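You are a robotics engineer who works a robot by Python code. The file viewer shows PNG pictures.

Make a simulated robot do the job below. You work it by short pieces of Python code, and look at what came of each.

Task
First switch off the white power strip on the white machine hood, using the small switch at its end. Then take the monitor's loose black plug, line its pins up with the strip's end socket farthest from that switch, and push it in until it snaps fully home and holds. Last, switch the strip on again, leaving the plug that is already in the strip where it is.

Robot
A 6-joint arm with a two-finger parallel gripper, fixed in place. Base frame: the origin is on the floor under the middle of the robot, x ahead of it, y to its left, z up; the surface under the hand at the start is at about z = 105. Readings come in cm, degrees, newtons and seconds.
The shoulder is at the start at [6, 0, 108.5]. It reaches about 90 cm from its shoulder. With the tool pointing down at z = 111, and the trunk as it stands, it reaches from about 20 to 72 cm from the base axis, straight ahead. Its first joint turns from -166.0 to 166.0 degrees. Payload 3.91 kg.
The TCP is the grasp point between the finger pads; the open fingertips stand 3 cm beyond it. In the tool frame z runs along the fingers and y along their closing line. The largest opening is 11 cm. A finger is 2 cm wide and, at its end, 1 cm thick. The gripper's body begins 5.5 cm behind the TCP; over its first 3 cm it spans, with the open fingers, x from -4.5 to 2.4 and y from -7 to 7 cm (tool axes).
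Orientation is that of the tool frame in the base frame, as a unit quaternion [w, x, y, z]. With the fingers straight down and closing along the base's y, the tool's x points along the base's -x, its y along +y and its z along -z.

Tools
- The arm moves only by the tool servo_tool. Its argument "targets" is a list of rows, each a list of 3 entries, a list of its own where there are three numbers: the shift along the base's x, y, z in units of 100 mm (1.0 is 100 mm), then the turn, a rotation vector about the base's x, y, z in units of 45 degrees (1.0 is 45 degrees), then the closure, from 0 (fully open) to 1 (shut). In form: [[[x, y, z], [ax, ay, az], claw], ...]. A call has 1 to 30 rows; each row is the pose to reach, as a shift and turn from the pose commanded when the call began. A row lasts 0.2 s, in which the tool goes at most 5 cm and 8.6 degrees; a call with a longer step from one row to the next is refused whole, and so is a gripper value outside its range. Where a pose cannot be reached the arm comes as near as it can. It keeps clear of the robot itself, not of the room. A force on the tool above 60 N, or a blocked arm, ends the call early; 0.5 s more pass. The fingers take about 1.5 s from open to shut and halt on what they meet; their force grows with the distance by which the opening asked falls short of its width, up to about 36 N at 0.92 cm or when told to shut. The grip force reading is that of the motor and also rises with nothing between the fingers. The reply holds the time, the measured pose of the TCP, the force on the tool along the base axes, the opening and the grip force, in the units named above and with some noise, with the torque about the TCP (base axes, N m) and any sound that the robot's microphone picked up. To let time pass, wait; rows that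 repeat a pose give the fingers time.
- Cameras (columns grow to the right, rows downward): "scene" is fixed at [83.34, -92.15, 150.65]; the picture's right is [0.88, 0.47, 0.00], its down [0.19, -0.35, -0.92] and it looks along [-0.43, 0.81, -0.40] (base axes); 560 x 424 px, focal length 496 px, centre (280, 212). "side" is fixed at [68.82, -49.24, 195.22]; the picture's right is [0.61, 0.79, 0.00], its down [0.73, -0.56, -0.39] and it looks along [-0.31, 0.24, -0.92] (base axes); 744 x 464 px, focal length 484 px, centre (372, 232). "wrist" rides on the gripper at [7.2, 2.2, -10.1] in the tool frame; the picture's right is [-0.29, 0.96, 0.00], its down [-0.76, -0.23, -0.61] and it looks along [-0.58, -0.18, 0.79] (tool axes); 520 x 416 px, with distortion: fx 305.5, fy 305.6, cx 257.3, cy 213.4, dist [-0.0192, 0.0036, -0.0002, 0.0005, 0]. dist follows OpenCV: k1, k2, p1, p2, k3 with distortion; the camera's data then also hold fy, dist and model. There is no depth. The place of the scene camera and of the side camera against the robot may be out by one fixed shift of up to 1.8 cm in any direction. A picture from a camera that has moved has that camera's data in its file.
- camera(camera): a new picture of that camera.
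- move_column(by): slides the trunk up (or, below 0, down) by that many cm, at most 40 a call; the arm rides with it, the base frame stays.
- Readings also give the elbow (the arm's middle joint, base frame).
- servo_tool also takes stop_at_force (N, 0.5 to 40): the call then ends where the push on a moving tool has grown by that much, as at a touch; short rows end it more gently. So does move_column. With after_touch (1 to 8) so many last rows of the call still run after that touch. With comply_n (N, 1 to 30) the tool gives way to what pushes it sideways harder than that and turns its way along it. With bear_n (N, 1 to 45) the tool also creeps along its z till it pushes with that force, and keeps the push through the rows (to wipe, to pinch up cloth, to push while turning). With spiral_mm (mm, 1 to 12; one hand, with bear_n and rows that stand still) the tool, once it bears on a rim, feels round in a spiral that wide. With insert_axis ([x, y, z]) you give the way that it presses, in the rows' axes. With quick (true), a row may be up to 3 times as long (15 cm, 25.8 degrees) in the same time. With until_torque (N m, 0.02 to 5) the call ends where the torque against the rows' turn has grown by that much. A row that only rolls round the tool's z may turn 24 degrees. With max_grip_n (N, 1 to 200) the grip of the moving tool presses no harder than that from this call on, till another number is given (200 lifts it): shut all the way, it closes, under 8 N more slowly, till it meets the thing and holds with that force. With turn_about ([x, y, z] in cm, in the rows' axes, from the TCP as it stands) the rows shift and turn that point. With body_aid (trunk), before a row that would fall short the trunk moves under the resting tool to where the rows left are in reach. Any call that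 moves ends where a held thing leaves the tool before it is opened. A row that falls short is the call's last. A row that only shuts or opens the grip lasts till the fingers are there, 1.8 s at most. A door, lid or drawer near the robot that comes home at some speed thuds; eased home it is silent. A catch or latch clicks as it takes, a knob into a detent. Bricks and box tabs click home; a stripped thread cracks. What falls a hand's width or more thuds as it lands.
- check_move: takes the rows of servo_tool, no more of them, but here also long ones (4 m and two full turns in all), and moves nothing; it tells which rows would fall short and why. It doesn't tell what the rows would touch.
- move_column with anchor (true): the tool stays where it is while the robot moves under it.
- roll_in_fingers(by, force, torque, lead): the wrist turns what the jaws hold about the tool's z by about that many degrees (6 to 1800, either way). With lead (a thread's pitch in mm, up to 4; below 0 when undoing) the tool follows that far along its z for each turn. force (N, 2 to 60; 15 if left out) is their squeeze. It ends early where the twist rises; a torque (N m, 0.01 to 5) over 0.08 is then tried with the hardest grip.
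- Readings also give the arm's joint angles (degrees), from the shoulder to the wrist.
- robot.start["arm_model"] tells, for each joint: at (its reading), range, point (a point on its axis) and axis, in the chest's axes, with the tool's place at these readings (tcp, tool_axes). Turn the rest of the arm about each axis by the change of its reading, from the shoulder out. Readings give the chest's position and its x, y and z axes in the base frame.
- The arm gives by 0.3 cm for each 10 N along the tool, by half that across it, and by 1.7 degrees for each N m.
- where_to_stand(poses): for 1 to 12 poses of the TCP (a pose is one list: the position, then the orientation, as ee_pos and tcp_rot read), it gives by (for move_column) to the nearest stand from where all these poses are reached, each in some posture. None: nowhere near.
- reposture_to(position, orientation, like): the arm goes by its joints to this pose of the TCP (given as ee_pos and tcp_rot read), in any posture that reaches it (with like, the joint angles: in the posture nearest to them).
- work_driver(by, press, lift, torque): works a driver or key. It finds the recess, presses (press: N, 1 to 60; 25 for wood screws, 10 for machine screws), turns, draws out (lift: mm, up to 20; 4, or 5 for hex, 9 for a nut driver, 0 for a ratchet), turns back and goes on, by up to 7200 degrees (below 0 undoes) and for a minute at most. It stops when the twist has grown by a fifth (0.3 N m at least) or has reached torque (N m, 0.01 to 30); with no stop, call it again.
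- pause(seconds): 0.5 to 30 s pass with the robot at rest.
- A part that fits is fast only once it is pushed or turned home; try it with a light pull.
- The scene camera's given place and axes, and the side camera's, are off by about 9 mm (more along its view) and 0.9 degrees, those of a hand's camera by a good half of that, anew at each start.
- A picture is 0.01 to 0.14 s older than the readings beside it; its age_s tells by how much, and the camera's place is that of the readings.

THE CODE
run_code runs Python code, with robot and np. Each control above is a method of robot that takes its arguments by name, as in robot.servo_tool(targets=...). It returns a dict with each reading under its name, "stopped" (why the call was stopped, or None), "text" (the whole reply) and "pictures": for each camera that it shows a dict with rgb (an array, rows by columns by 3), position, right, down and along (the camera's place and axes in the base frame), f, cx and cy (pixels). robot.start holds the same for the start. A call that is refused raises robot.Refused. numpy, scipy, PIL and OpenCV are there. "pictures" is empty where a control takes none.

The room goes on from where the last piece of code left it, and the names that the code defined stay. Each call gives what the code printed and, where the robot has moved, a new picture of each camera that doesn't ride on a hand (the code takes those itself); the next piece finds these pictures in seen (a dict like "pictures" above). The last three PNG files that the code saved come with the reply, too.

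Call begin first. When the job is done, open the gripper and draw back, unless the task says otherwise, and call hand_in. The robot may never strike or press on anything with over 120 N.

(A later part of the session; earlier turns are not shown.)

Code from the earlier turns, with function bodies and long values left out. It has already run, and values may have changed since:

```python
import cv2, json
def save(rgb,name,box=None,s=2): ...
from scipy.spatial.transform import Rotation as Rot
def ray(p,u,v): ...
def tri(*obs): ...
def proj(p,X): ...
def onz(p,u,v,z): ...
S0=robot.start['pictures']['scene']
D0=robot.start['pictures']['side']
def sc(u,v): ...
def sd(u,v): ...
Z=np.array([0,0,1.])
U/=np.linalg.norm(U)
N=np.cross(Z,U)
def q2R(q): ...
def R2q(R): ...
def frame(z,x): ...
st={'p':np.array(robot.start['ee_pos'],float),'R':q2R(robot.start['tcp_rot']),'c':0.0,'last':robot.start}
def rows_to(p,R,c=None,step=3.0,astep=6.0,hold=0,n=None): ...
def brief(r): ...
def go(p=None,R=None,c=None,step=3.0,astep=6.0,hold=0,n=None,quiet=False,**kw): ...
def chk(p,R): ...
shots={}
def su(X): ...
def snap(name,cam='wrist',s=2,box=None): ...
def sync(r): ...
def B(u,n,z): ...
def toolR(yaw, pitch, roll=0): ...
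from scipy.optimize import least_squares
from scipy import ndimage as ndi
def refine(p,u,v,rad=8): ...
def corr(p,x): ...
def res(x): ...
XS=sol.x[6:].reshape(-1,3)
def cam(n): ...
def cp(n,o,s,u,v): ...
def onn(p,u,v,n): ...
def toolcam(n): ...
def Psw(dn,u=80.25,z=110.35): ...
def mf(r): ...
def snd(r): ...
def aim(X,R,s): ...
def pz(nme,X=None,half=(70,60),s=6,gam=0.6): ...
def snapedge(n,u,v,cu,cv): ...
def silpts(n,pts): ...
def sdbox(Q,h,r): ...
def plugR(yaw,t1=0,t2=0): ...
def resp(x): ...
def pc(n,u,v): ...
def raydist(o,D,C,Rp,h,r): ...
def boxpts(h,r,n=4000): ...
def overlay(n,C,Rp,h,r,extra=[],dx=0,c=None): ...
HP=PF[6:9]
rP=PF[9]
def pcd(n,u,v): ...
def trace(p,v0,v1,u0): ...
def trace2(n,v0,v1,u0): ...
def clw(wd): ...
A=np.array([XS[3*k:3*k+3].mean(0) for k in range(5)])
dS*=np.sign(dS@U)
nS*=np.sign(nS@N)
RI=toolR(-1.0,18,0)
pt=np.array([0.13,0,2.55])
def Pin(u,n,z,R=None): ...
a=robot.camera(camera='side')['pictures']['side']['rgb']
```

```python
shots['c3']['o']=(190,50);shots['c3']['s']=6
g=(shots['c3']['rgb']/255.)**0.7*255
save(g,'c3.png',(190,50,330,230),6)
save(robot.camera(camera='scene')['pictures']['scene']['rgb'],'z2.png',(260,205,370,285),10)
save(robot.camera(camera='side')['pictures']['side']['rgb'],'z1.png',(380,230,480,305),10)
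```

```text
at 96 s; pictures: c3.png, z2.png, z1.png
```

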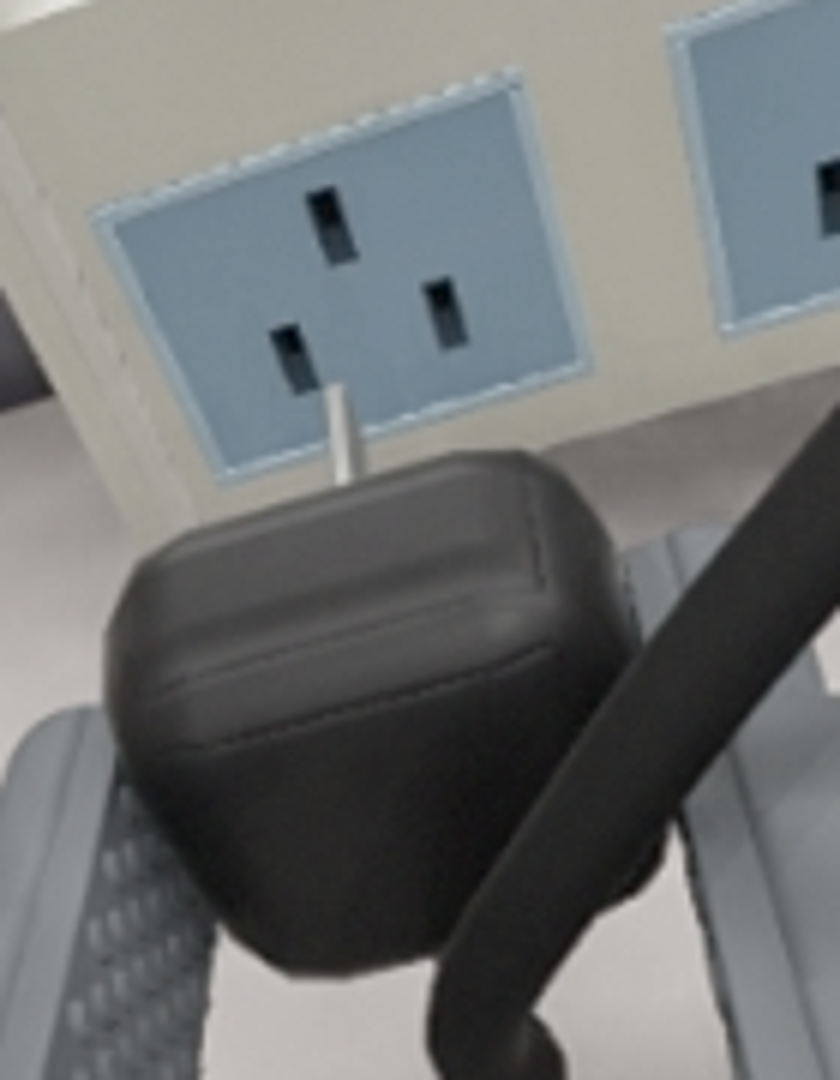

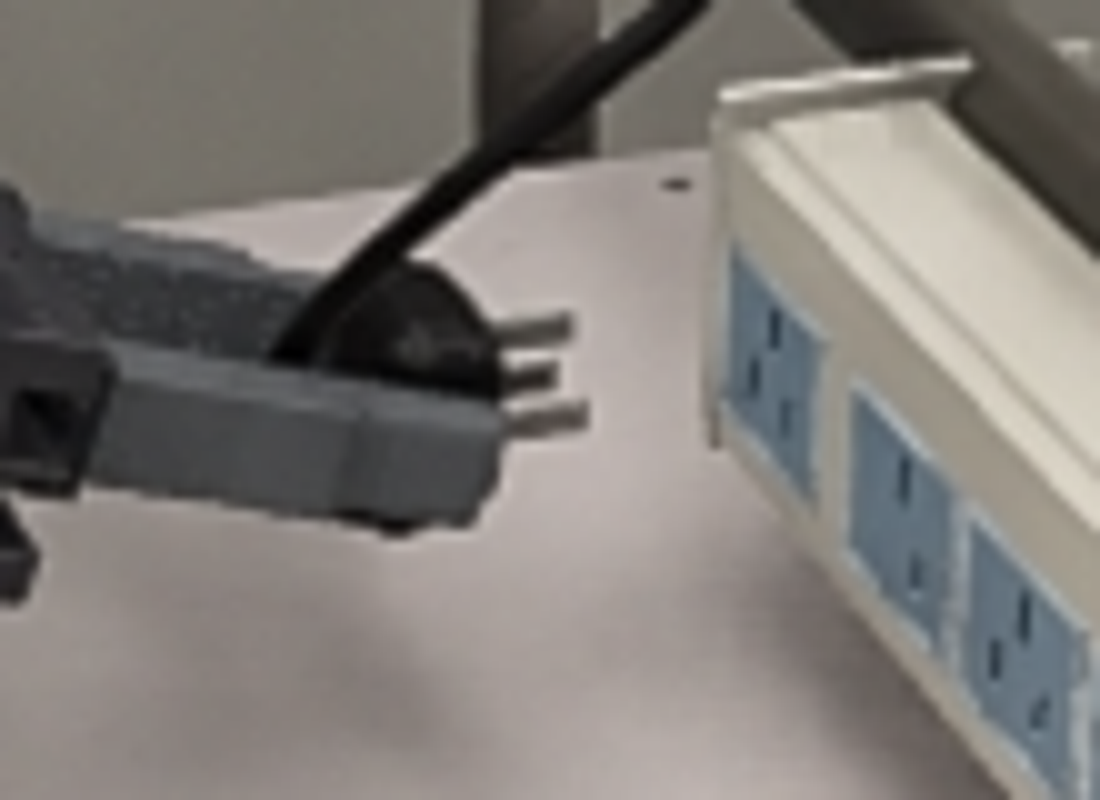

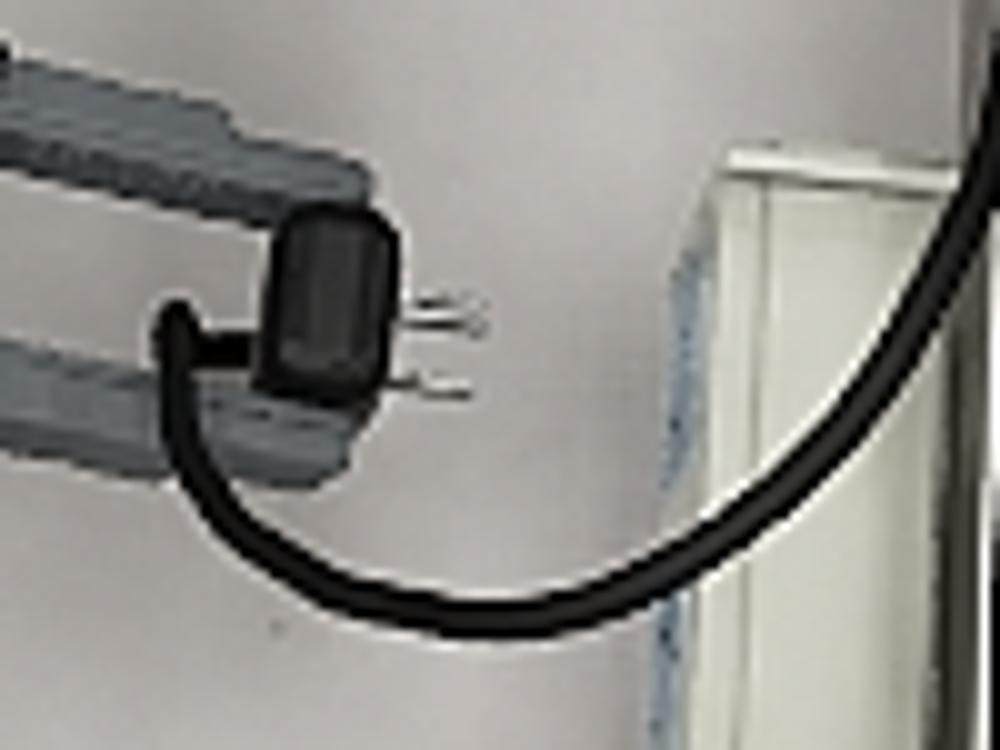

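```python
silc=[(200,532),(300,500),(400,468),(480,452),(525,455),(575,490),(610,545),(665,850),(640,893),(430,958),(350,975),(290,972),(225,930),(108,690),(106,640),(140,565)]
spc=silpts('c3',silc)
def camframe(p):
    q=dict(p);q['position']=np.zeros(3);q['right'],q['down'],q['along']=np.eye(3);return q
# mean camera pose in the tool frame
ns=[n for n in shots if n not in('v1',)]
TC=dict(toolcam('c3'));TC['position']=np.mean([toolcam(n)['position'] for n in ns],0)
Cm=Rot.from_matrix([np.column_stack([toolcam(n)[k] for k in('right','down','along')]) for n in ns]).mean().as_matrix()
TC['right'],TC['down'],TC['along']=Cm.T;print(TC['position'])
Dc=np.array([ray(TC,*x)[1] for x in spc])
pin_uv=np.array([190+333.5/6-.5,50+384.5/6-.5])
def Rpt(x): return Rot.from_euler('yxz',x[3:6],degrees=True).as_matrix()
def resq(x):
    return np.r_[raydist(TC['position'],Dc,x[:3],Rpt(x),HP,rP)/0.025,(proj(TC,x[:3]+Rpt(x)@[1.08,0,2.82])-pin_uv)/0.6,(x[3]-18)/3,x[4]/1.0,x[5]/1.0,(x[2]-2.55)/0.2]
s=least_squares(resq,[.13,0,2.55,18,0,0],loss='soft_l1',x_scale=[.1,.1,.1,1,1,1]);print(s.x,s.fun.round(1),np.sqrt(np.diag(np.linalg.inv(s.jac.T@s.jac))))
PT=s.x.copy()
# strip model: x up, y along toward switch, z inward ; origin at the far socket's plug centre
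ys=[0,5.43,9.99,14.60,19.21]
SM=np.array([[dx,y+dy,0] for y in ys for dx,dy in[(0.80,0),(-0.48,-0.79),(-0.48,0.79)]])
def slotc(p,u,v,rad=9):
    g=p['rgb'].astype(float)[:,:,2];u0,v0=int(round(u)),int(round(v))
    oy,ox=max(0,v0-rad-3),max(0,u0-rad);sub=g[oy:v0+rad+4,ox:u0+rad+1];bg=np.median(sub)
    m=sub<bg*0.75;l,nl=ndi.label(m);cs=np.array(ndi.center_of_mass(m,l,range(1,nl+1)))
    i=np.argmin(np.hypot(cs[:,0]+oy-v,cs[:,1]+ox-u))+1
    mm=ndi.binary_dilation(l==i);wg=np.clip((bg-sub)/(bg*0.5),0,1)*mm
    cy,cx=ndi.center_of_mass(wg);return np.array([cx+ox,cy+oy]),(l==i).sum()
def fitstrip(n,idx,uv0=None,x0=None):
    p=shots[n]
    R0=p['tR'].T@frame(nS,np.cross(dS,nS));c0=p['tR'].T@(A[0]+np.array([0,0,0.05])-p['tp'])
    ob=[]
    for j,i in enumerate(idx):
        x=proj(TC,c0+R0@SM[i]) if uv0 is None else np.array(uv0[j])/2-.25
        ob.append(slotc(p,*x)[0])
    ob=np.array(ob)
    def f(x):
        R=R0@Rot.from_rotvec(x[3:],degrees=True).as_matrix()
        return np.r_[(np.array([proj(TC,c0+x[:3]+R@SM[i]) for i in idx])-ob).ravel()/0.25,x[3:]/1.5,x[:3]/0.3]
    s=least_squares(f,np.zeros(6));R=R0@Rot.from_rotvec(s.x[3:],degrees=True).as_matrix()
    print('strip fit',s.x,'rms',np.sqrt(np.mean(s.fun[:-6]**2))*.25,'sd',np.sqrt(np.diag(np.linalg.inv(s.jac.T@s.jac))))
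    return c0+s.x[:3],R
cS,RSt=fitstrip('c3',[0,1,2,3,4,6,7,8,10],[(490,175),(477,220),(528,204),(684,114),(657,165),(859,60),(821,117),(880,99),(996,65)])
def rel(cS,RSt):
    Rr=RSt.T@Rpt(PT);c=RSt.T@(PT[:3]-cS)
    print('plug centre (up, along, in)',c,'rot',Rot.from_matrix(Rr).as_rotvec(degrees=True),'tips',c+Rr@[0,0,2.82])
    return c,Rr
rel(cS,RSt)
cv2.imwrite('z1.png',overlay('c3',PT[:3],Rpt(PT),HP,rP,[((1.08,0,1.1),(1.08,0,2.82))],c=TC))
```

```text
[ 6.84  1.95 -9.65]
[ 0.35 -0.03  2.42 17.5  -1.36  0.35] [ 0.2  0.1  0.4 -0.9  0.2 -1.   1.2 -0.2  0.4 -0.1  0.1 -0.2 -0.3  0.6
  0.5 -0.1 -0.3 -0.1 -0.2 -1.4  0.4 -0.6] [0.02 0.02 0.05 0.77 0.8  0.65]
strip fit [-0.04  0.05 -0.09  0.21 -0.22  0.15] rms 0.11321939665464371 sd [0.01 0.01 0.04 0.18 0.65 0.12]
plug centre (up, along, in) [ 0.55 -0.14 -6.24] rot [-1.9  -0.68 -1.76] tips [ 0.52 -0.05 -3.42]
at 96 s; pictures: z1.png
```

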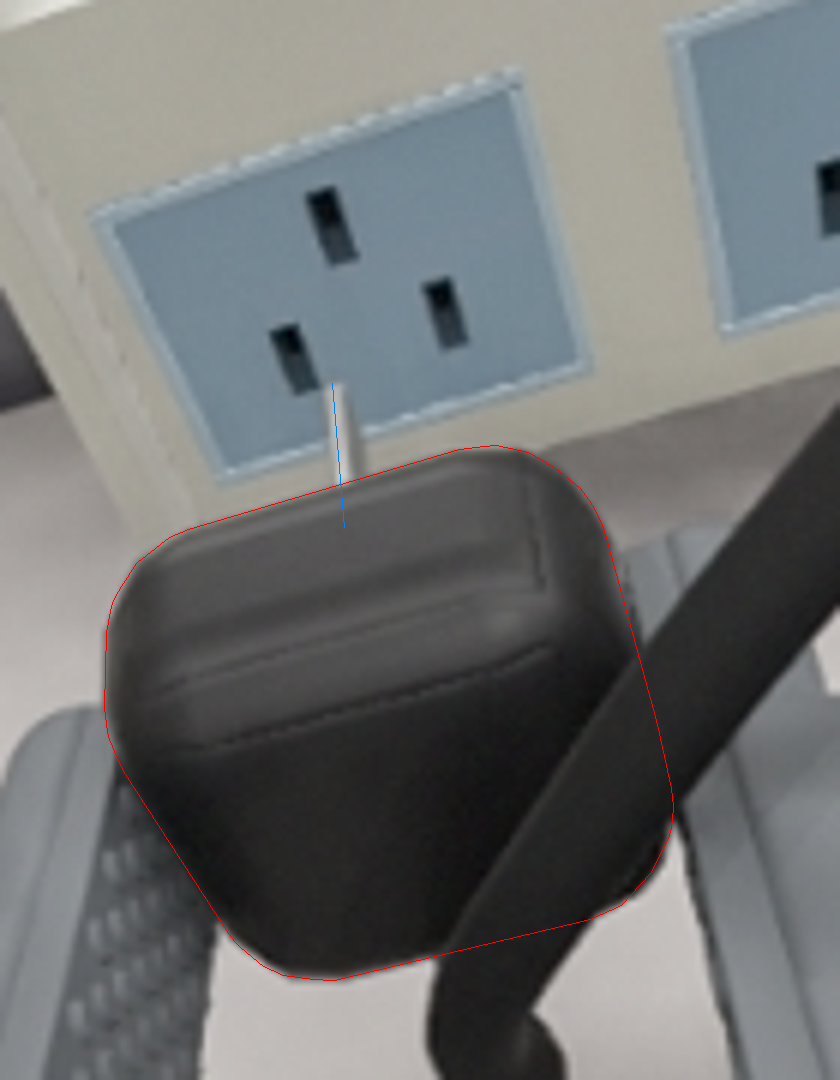

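```python
PT[4]=-0.5;PT[5]=0.2
def align(cS,RSt,gap,up=0,al=0,rot=True):
    # pose that puts the pin tips 'gap' in front of the slots, relative to the commanded pose now
    Rd=RSt@Rpt(PT).T if rot else np.eye(3)
    tip=PT[:3]+Rpt(PT)@[0,0,2.82]
    t=cS+RSt@[up,al,-gap]-Rd@tip
    return st['p']+st['R']@t,st['R']@Rd
P,R=align(cS,RSt,1.5)
go(P,R,step=0.4,hold=5,stop_at_force=5)
snap('c4',s=0)
cS,RSt=fitstrip('c4',[0,3,4,6,7,8]);rel(cS,RSt)
shots['c4']['o']=(190,70);shots['c4']['s']=6
save((shots['c4']['rgb']/255.)**0.7*255,'c4.png',(190,70,330,230),6)
def avg(camn,k=3): return np.mean([robot.camera(camera=camn)['pictures'][camn]['rgb'] for _ in range(k)],0)
sa=avg('scene');save(sa,'z2.png',(305,225,355,265),20)
save(avg('side'),'z1.png',(410,240,460,285),20)
Xs=tri(sc(548,248),sd(753,185))[0]
for n_,c_ in (('scene',S0),('side',D0)): print(n_,[(proj(c_,Xs+d)-proj(c_,Xs))*20 for d in (U,N,Z)])
```

```text
t 98.4 p [49.73, -25.09, 111.13] F [-0.1, -0.4, -0.7] T [0.0, 0.02, 0.04] w 3.69 gf 33.9 J [52.4, 48.8, 0.0, 80.1, 70.5, 86.1, 52.3] stop None ['mean force: [0.0, -0.25, -0.92]', "joints allow a turn about the tool's z of: [120.0, -220.0]"]
strip fit [-0.04 -0.09 -0.   -0.14 -0.62 -0.13] rms 0.04099911293186068 sd [0.02 0.01 0.06 0.31 0.68 0.19]
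plug centre (up, along, in) [-0.11  0.08 -4.37] rot [0.49 0.49 0.52] tips [-0.08  0.06 -1.55]
scene [array([43.92, 51.42]), array([108.37, -14.64]), array([   5.08, -104.46])]
side [array([ -8.15, 104.39]), array([110.37,  14.28]), array([ 16.74, -35.66])]
at 98 s; pictures: scene, side, c4.png, z2.png, z1.png
```

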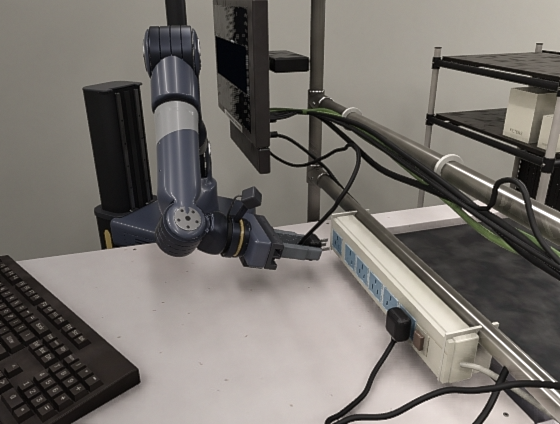

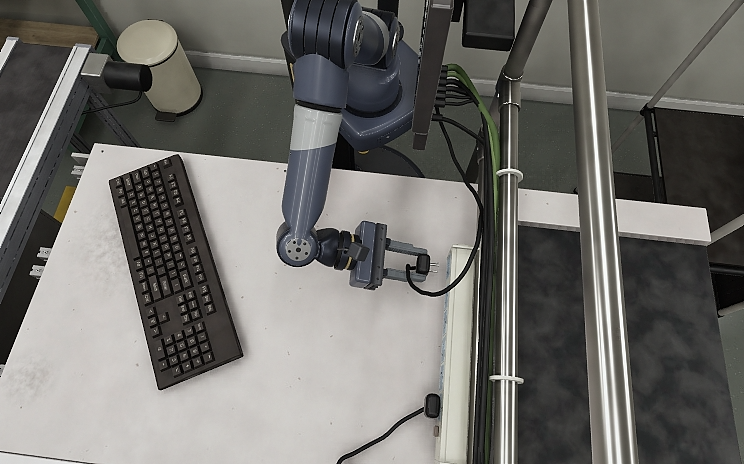

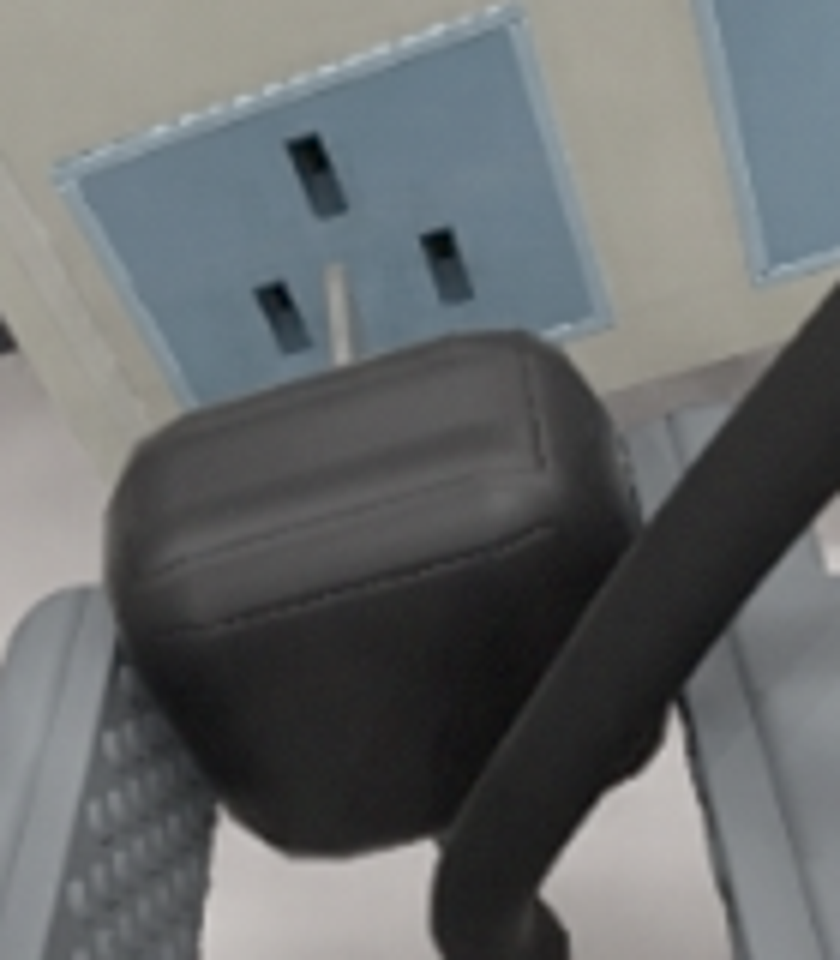

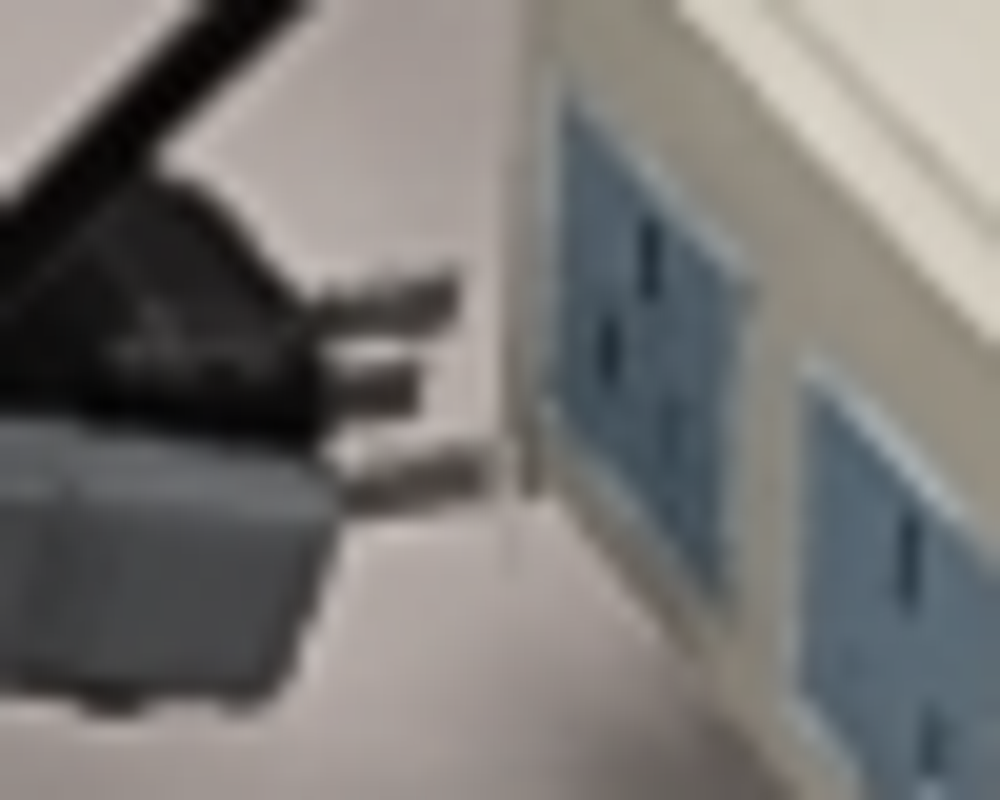

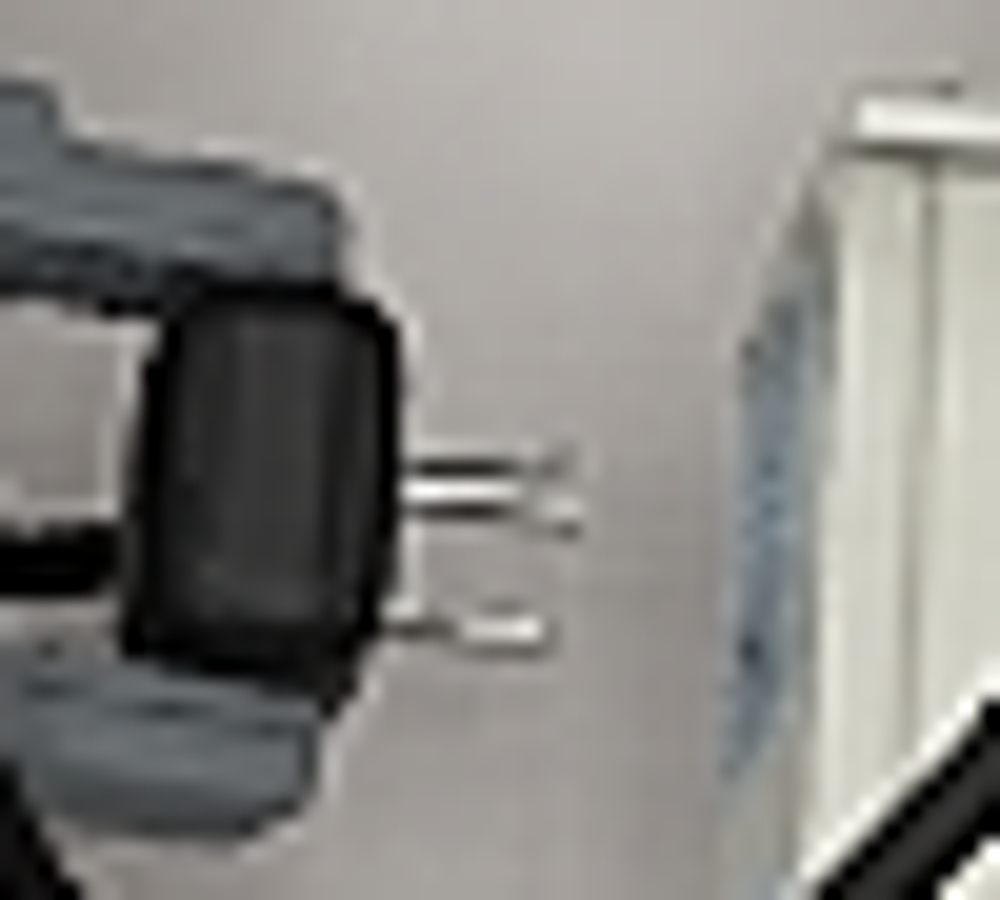

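```python
P,R=align(cS,RSt,0.5,rot=False)
go(P,R,step=0.25,hold=6,stop_at_force=4)
for it in range(3):
    snap('c5',s=0)
    cS,RSt=fitstrip('c5',[3,4,6,7,8]);c,Rr=rel(cS,RSt)
    tp=c+Rr@[0,0,2.82]
    if np.abs(tp[:2]).max()<0.03 or it==2: break
    go(st['p']-st['R']@RSt@np.array([tp[0],tp[1],0])*0.8,n=1,hold=6)
shots['c5']['o']=(190,80);shots['c5']['s']=6
save((shots['c5']['rgb']/255.)**0.7*255,'c5.png',(190,80,330,230),6)
sa=avg('scene');save(sa,'z2.png',(305,225,355,265),20)
```

```text
t 100.8 p [50.41, -24.35, 111.15] F [0.5, 0.3, -1.6] T [0.0, 0.0, -0.03] w 3.69 gf 33.6 J [51.2, 48.4, 0.0, 80.6, 71.2, 85.3, 52.4] stop None ['mean force: [0.14, -0.58, -1.02]', "joints allow a turn about the tool's z of: [120.0, -220.0]"]
strip fit [-0.09  0.11  0.36 -0.89  5.64  0.03] rms 1.248365393526388 sd [0.04 0.02 0.1  0.36 0.61 0.28]
plug centre (up, along, in) [ 0.48 -0.1  -3.66] rot [ 1.25 -5.71  0.36] tips [ 0.2  -0.16 -0.86]
t 102.3 p [50.46, -24.36, 111.21] F [0.3, -0.5, -0.8] T [0.0, 0.04, 0.01] w 3.69 gf 34.0 J [51.2, 48.8, 0.0, 80.2, 71.3, 85.2, 52.5] stop None ['mean force: [0.1, -0.5, -1.16]', "joints allow a turn about the tool's z of: [120.0, -220.0]"]
strip fit [ 0.22 -0.08  0.4  -2.12 -0.94  0.36] rms 0.24106464635972838 sd [0.04 0.02 0.1  0.41 0.68 0.28]
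plug centre (up, along, in) [-0.16  0.22 -3.78] rot [2.51 0.87 0.01] tips [-0.12  0.1  -0.96]
t 103.8 p [50.35, -24.26, 111.25] F [0.7, -0.1, -0.7] T [-0.05, 0.03, 0.03] w 3.69 gf 34.2 J [51.1, 48.5, 0.0, 80.4, 71.3, 85.2, 52.6] stop None ['mean force: [-0.07, -0.23, -0.75]', "joints allow a turn about the tool's z of: [120.0, -220.0]"]
strip fit [ 0.21 -0.17  0.29 -2.3  -0.52  0.7 ] rms 0.34158338929325893 sd [0.04 0.02 0.1  0.41 0.67 0.28]
plug centre (up, along, in) [-0.13  0.17 -3.68] rot [ 2.68  0.45 -0.33] tips [-0.11  0.03 -0.87]
at 104 s; pictures: scene, side, c5.png, z2.png
```

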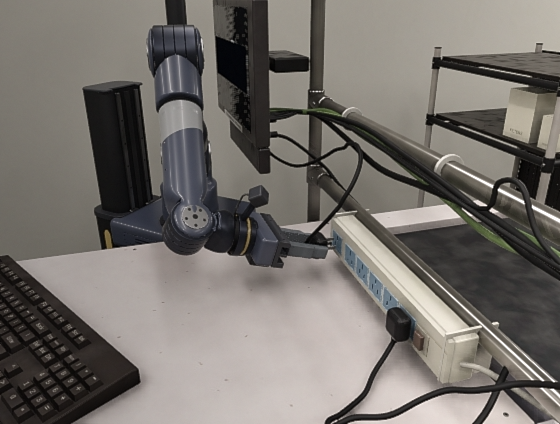

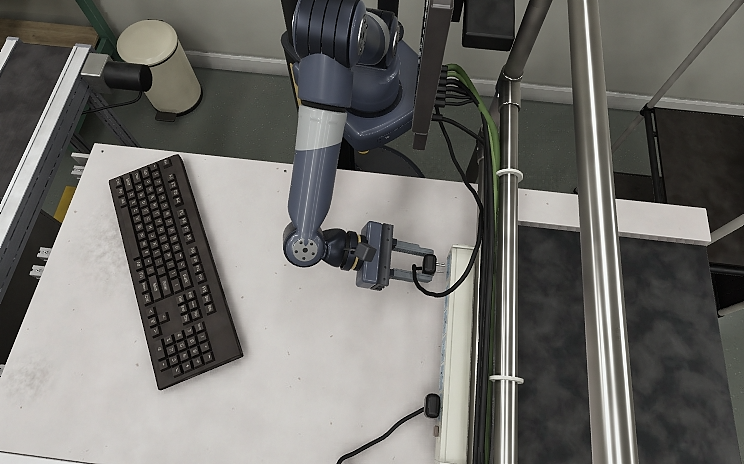

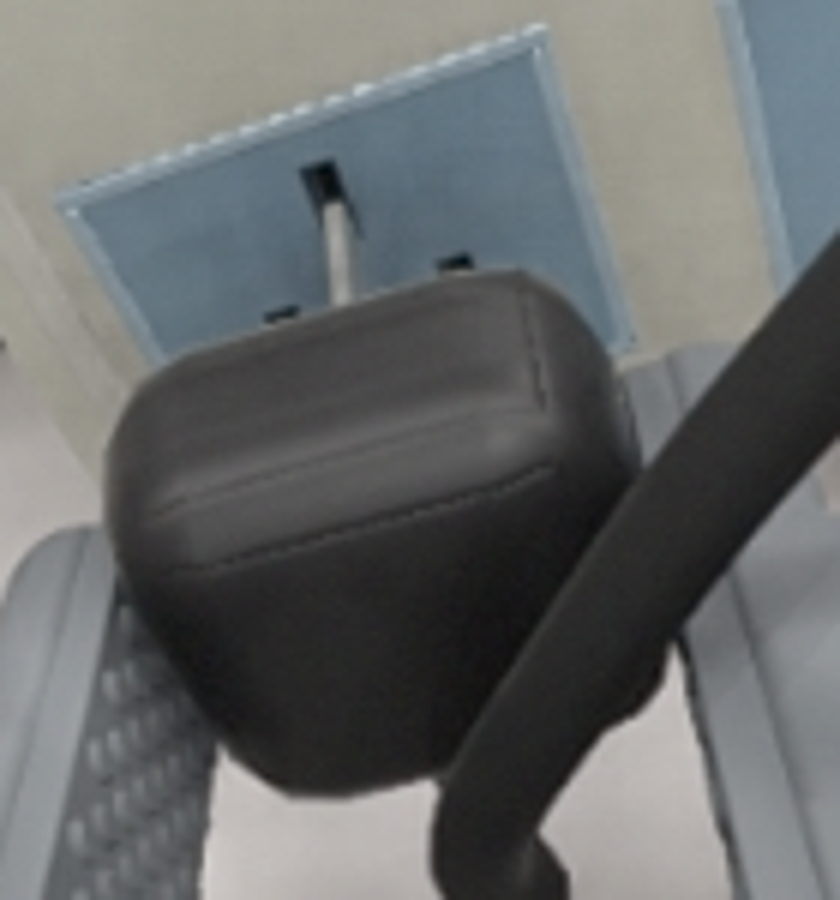

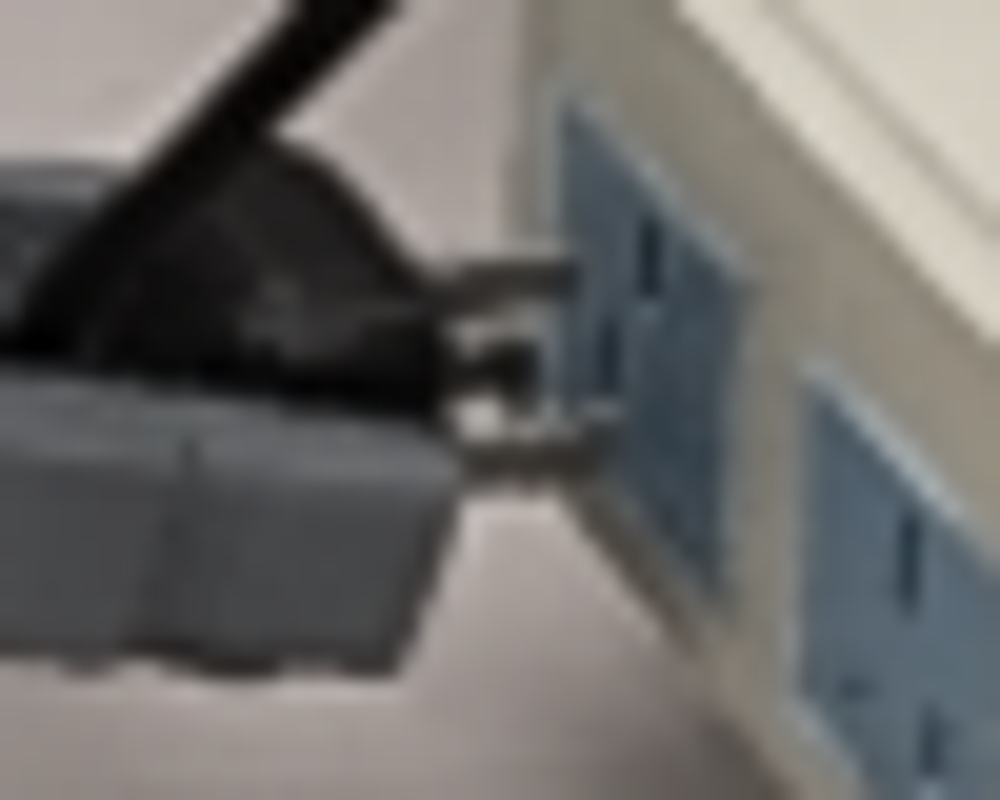

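```python
AX=st['R']@Rpt(PT)[:,2];print('pin axis',su(AX), 'normal',su(nS))
IN=nS.copy();IN[2]=0;IN/=np.linalg.norm(IN)
Pb=st['p']+Z*0.06-U*0.05
go(Pb,n=1,hold=4)
F0=mf(st['last'])
for d in np.arange(0.25,1.35,0.15):
    r=go(Pb+IN*d,n=1,hold=3,quiet=True);f=mf(r)-F0
    print(round(d,2),su(r['ee_pos']),f,su(r['torque']),r['stopped'],snd(r))
    if f[1]<-5: break
snap('c6',s=0)
save((shots['c6']['rgb']/255.)**0.7*255,'c6.png',(190,80,330,230),6)
sa=avg('scene');save(sa,'z2.png',(305,225,355,265),20)
```

```text
pin axis [-0.03  1.    0.  ] normal [-0.02  1.    0.  ]
t 104.9 p [50.56, -24.16, 111.43] F [-0.3, -0.8, -0.1] T [-0.03, 0.01, -0.01] w 3.69 gf 34.7 J [51.1, 48.4, 0.0, 80.5, 71.3, 85.2, 52.7] stop None ['mean force: [0.13, -0.1, -0.81]', "joints allow a turn about the tool's z of: [120.0, -220.0]"]
0.25 [ 52.61  19.24 111.26] [-0.01 -0.08  0.15] [-0.02 -0.02  0.02] None []
0.4 [ 52.56  19.36 111.25] [ 0.15  0.18 -0.05] [0.01 0.02 0.  ] None []
0.55 [ 52.56  19.56 111.22] [-0.17 -0.14 -0.26] [-0.01 -0.   -0.02] None []
0.7 [ 52.51  19.65 111.27] [ 0.27 -0.14  0.08] [-0.01  0.02 -0.01] None []
0.85 [ 52.53  19.7  111.29] [-0.77 -3.04 -0.77] [-0.1   0.04  0.  ] None []
1.0 [ 52.58  19.69 111.21] [-1.12 -4.98  0.97] [-0.01 -0.02  0.03] None []
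1.15 [ 52.59  19.7  111.21] [-1.37 -9.33  0.92] [-0.04 -0.    0.02] None []
at 111 s; pictures: scene, side, c6.png, z2.png
```

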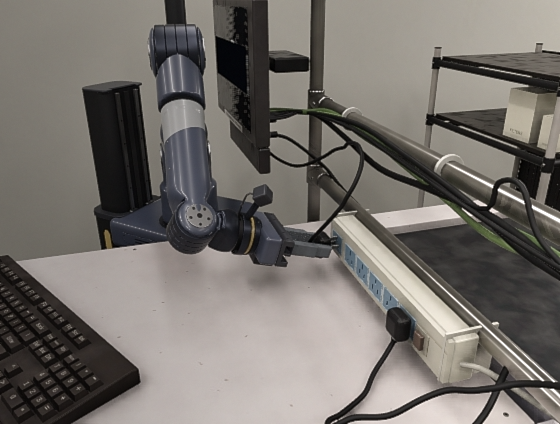

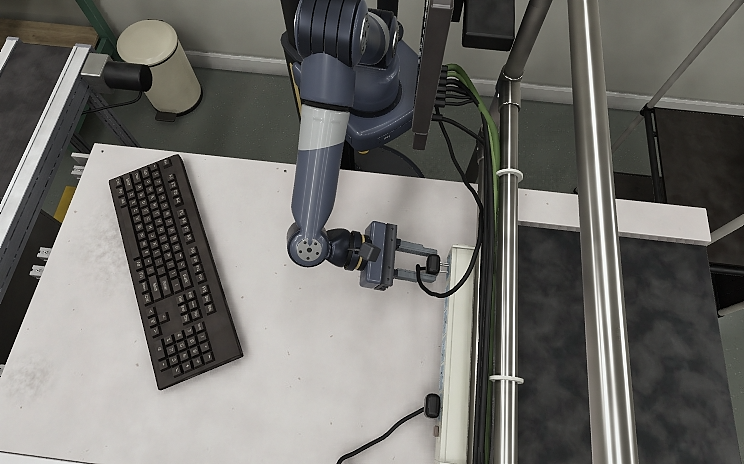

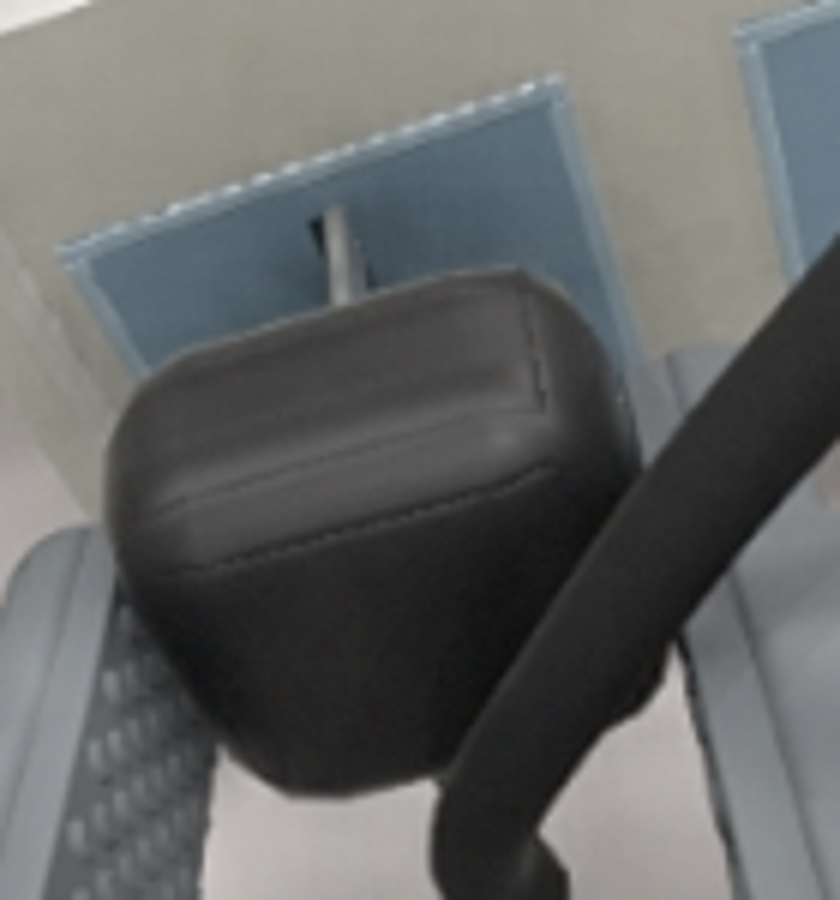

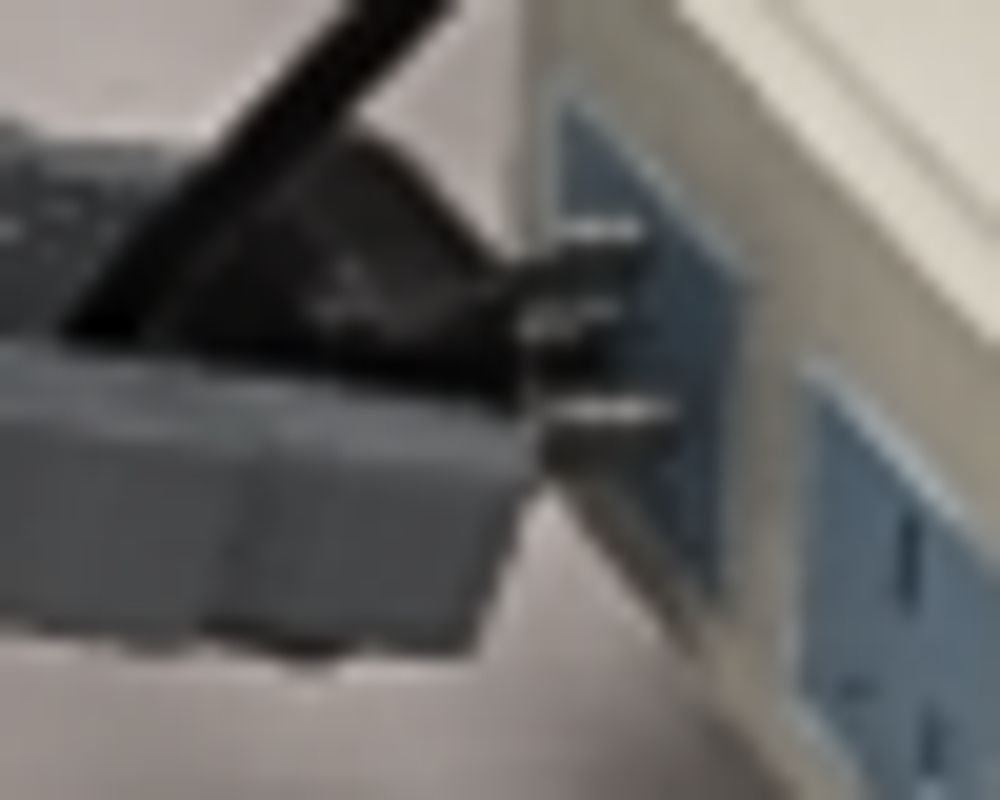

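```python
go(Pb+IN*0.55,n=2,hold=2)
Pb=Pb-Z*0.11-U*0.09
go(Pb+IN*0.55,n=1,hold=4)
snap('c7',s=0)
a=(shots['c7']['rgb']/255.)**0.7*255
for d in np.arange(0.7,1.5,0.13):
    r=go(Pb+IN*d,n=1,hold=3,quiet=True);f=mf(r)-F0
    print(round(d,2),su(r['ee_pos']),f,su(r['torque']),r['stopped'],snd(r))
    if f[1]<-5: break
snap('c8',s=0)
b=(shots['c8']['rgb']/255.)**0.7*255
save(np.hstack([a[95:145,220:275],b[95:145,220:275]]),'z1.png',None,12)
```

```text
t 112.1 p [50.82, -23.79, 111.31] F [-0.5, 0.5, -0.9] T [0.0, -0.01, 0.01] w 3.69 gf 33.8 J [50.5, 48.4, 0.0, 80.7, 71.7, 84.7, 52.6] stop None ['mean force: [0.08, -0.01, -0.75]', "joints allow a turn about the tool's z of: [120.0, -220.0]"]
t 113.2 p [50.69, -23.88, 111.18] F [0.1, -0.7, -0.9] T [0.01, 0.02, 0.0] w 3.69 gf 34.2 J [50.5, 48.4, 0.0, 81.0, 71.7, 84.6, 52.3] stop None ['mean force: [0.1, -0.12, -0.86]', "joints allow a turn about the tool's z of: [120.0, -220.0]"]
0.7 [ 52.54  19.64 111.08] [ 0.37 -0.18 -0.15] [ 0.01  0.02 -0.01] None []
0.83 [ 52.37  19.62 111.13] [ 0.03 -2.57 -0.44] [-0.06  0.01  0.04] None []
0.96 [ 52.4   19.62 111.14] [-1.93 -6.69 -0.45] [-0.13  0.03  0.05] None []
at 116 s; pictures: scene, side, z1.png
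```

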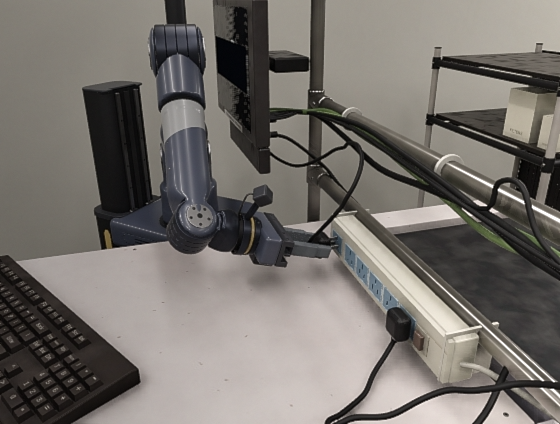

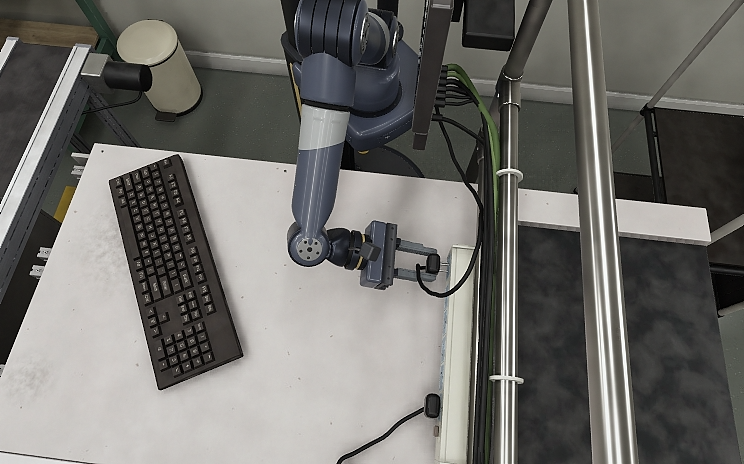

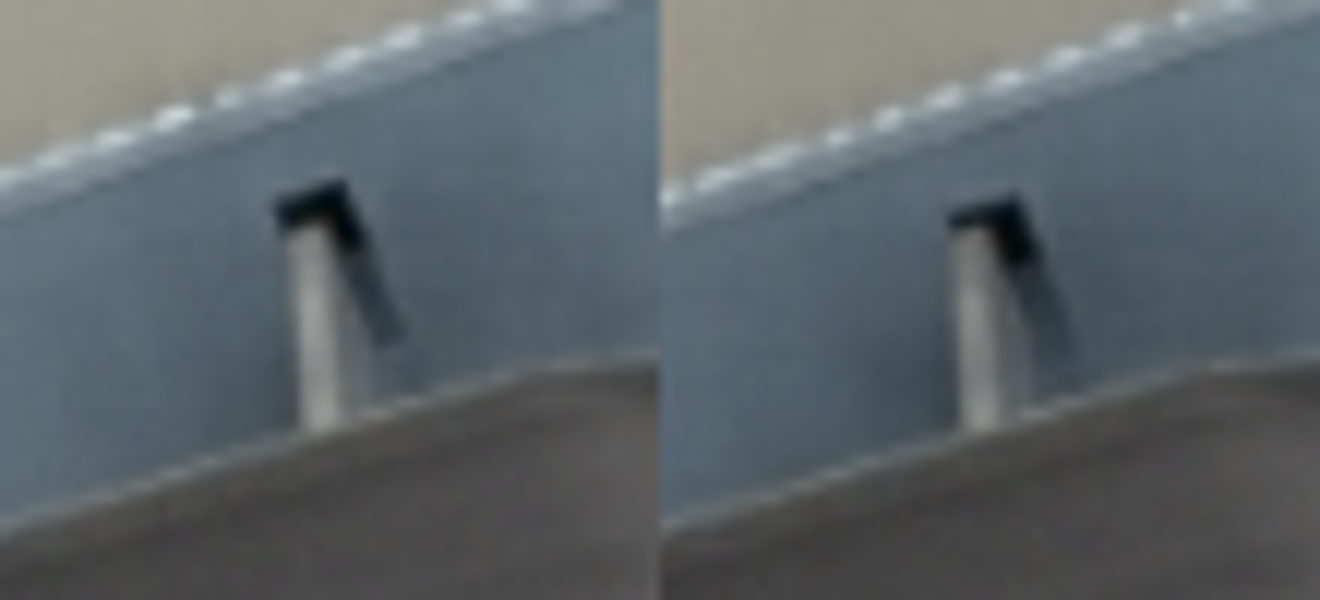

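```python
go(Pb+IN*0.6,n=2,hold=2)
Pb=Pb+U*0.065+Z*0.01
go(Pb+IN*0.6,n=1,hold=4)
snap('c7',s=0)
a=(shots['c7']['rgb']/255.)**0.7*255
for d in np.arange(0.72,1.5,0.13):
    r=go(Pb+IN*d,n=1,hold=3,quiet=True);f=mf(r)-F0
    print(round(d,2),su(r['ee_pos']),f,su(r['torque']),r['stopped'],snd(r))
    if f[1]<-5: break
snap('c8',s=0)
b=(shots['c8']['rgb']/255.)**0.7*255
save(np.hstack([a[95:145,220:275],b[95:145,220:275]]),'z1.png',None,12)
```

```text
t 117.0 p [50.91, -23.74, 111.12] F [0.9, -0.3, -1.3] T [0.0, 0.0, 0.02] w 3.69 gf 34.5 J [50.4, 48.4, 0.0, 81.0, 71.8, 84.5, 52.3] stop None ['mean force: [0.36, -0.14, -1.13]', "joints allow a turn about the tool's z of: [120.0, -220.0]"]
t 118.0 p [50.84, -23.81, 111.02] F [0.1, 0.0, -1.7] T [0.01, 0.02, 0.01] w 3.71 gf 34.3 J [50.4, 48.5, 0.0, 80.8, 71.8, 84.6, 52.4] stop None ['mean force: [0.05, -0.2, -0.81]', "joints allow a turn about the tool's z of: [120.0, -220.0]"]
0.72 [ 52.56  19.7  111.02] [-0.41  0.26 -0.11] [-0.02  0.02  0.02] None []
0.85 [ 52.56  19.77 111.06] [-0.08 -0.65 -0.21] [-0.04  0.01  0.  ] None []
0.98 [ 52.56  19.84 111.11] [ 0.16 -0.03 -0.77] [-0.05  0.01  0.  ] None []
1.11 [ 52.58  20.07 111.12] [-1.48 -2.62 -1.13] [-0.08 -0.04  0.08] None []
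1.24 [ 52.56  20.09 111.14] [ 0.04 -4.98 -1.58] [-0.08 -0.07  0.02] None []
1.37 [ 52.52  20.16 111.21] [-2.05 -6.05 -1.74] [-0.08 -0.09  0.12] None []
at 123 s; pictures: scene, side, z1.png
```

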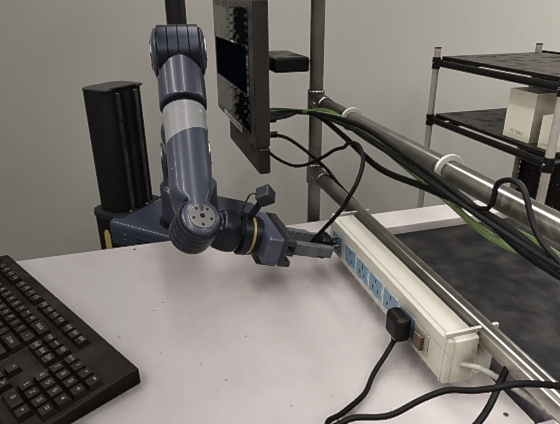

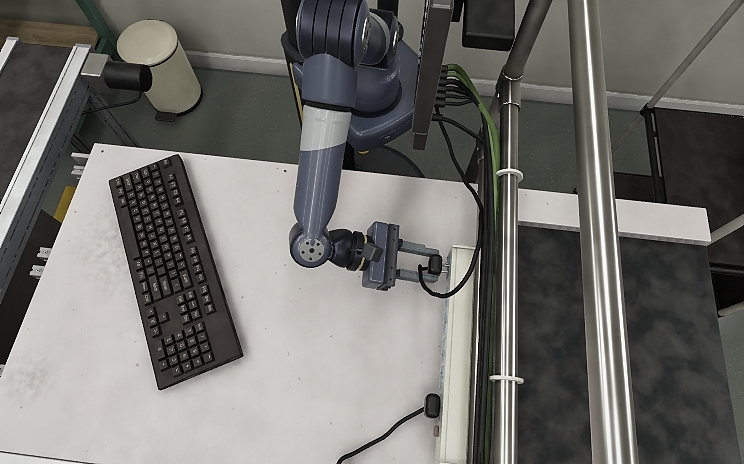

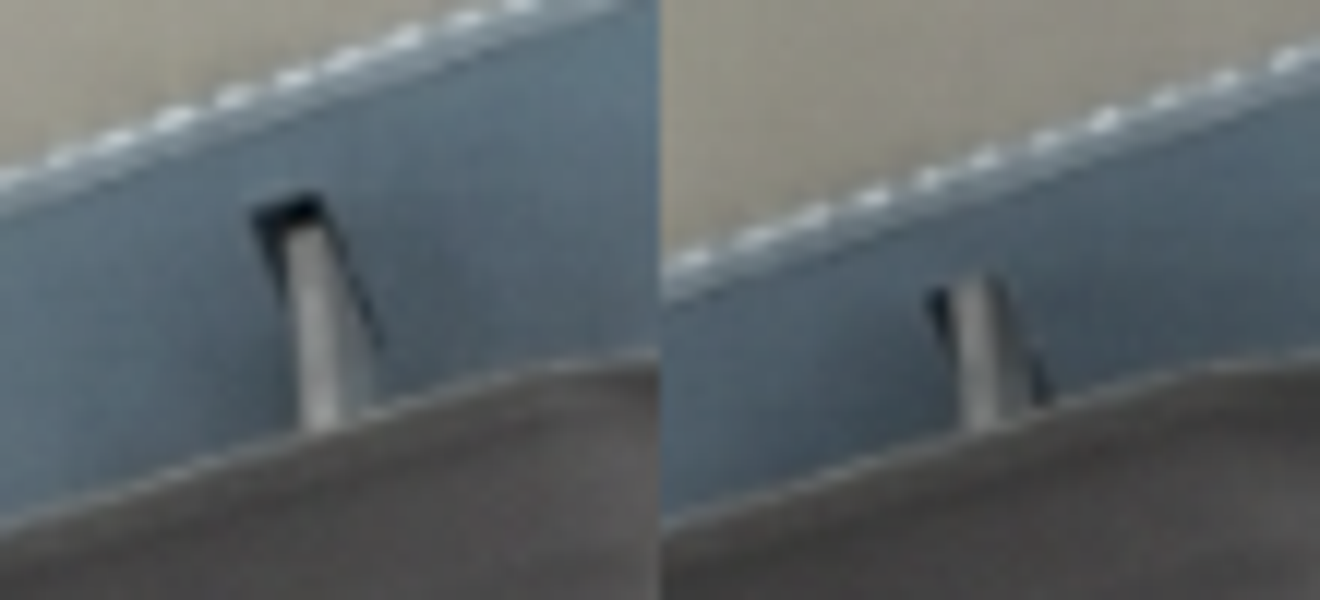

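```python
d=1.37;Pb=Pb-Z*0.06-U*0.02
for i in range(16):
    d+=0.16
    r=go(Pb+IN*d,n=1,hold=3,quiet=True);f=mf(r)-F0
    print(round(d,2),su(r['ee_pos']),f,su(r['torque']),r['grip_width'],r['stopped'],snd(r))
    Pb=Pb+U*np.clip(f[0]*0.008,-.03,.03)+Z*np.clip(f[2]*0.012,-.04,.04)
    if f[1]<-28 or snd(r) or r['stopped']: break
snap('c9',s=0)
save((shots['c9']['rgb']/255.)**0.7*255,'c9.png',(170,80,350,240),5)
save(avg('side'),'z1.png',(410,240,460,285),20)
```

```text
1.53 [ 52.55  20.18 111.18] [-0.7  -7.04 -0.02] [-0.03 -0.04  0.08] 3.71 None []
1.69 [ 52.56  20.23 111.18] [-1.28 -8.98  0.25] [-0.06 -0.05  0.08] 3.71 None []
1.85 [ 52.52  20.41 111.16] [-0.37 -6.36  1.49] [ 0.03 -0.08  0.  ] 3.71 None []
2.01 [ 52.52  20.44 111.17] [-0.53 -6.68  0.33] [-0.03 -0.12  0.05] 3.71 None []
2.17 [ 52.45  20.59 111.04] [-2.25 -9.54 -0.61] [-0.06 -0.13  0.08] 3.71 None []
2.33 [ 52.45  20.59 111.05] [ -1.72 -13.91  -0.33] [-0.09 -0.16  0.13] 3.71 None []
2.49 [ 52.43  20.64 111.09] [ -0.4  -15.85  -3.23] [-0.22 -0.19  0.06] 3.71 None []
2.65 [ 52.49  20.72 111.25] [ -0.54 -16.96  -1.31] [-0.12 -0.21  0.  ] 3.71 None []
RESYNC
2.81 [ 52.5   20.77 111.26] [ -1.32 -18.97  -1.35] [-0.15 -0.26  0.08] 3.71 None []
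2.97 [ 52.55  21.42 111.04] [  0.64 -32.83   4.09] [-0.15 -0.19 -0.13] 3.71 None ['heard: snap']
at 132 s; pictures: scene, side, c9.png, z1.png
```

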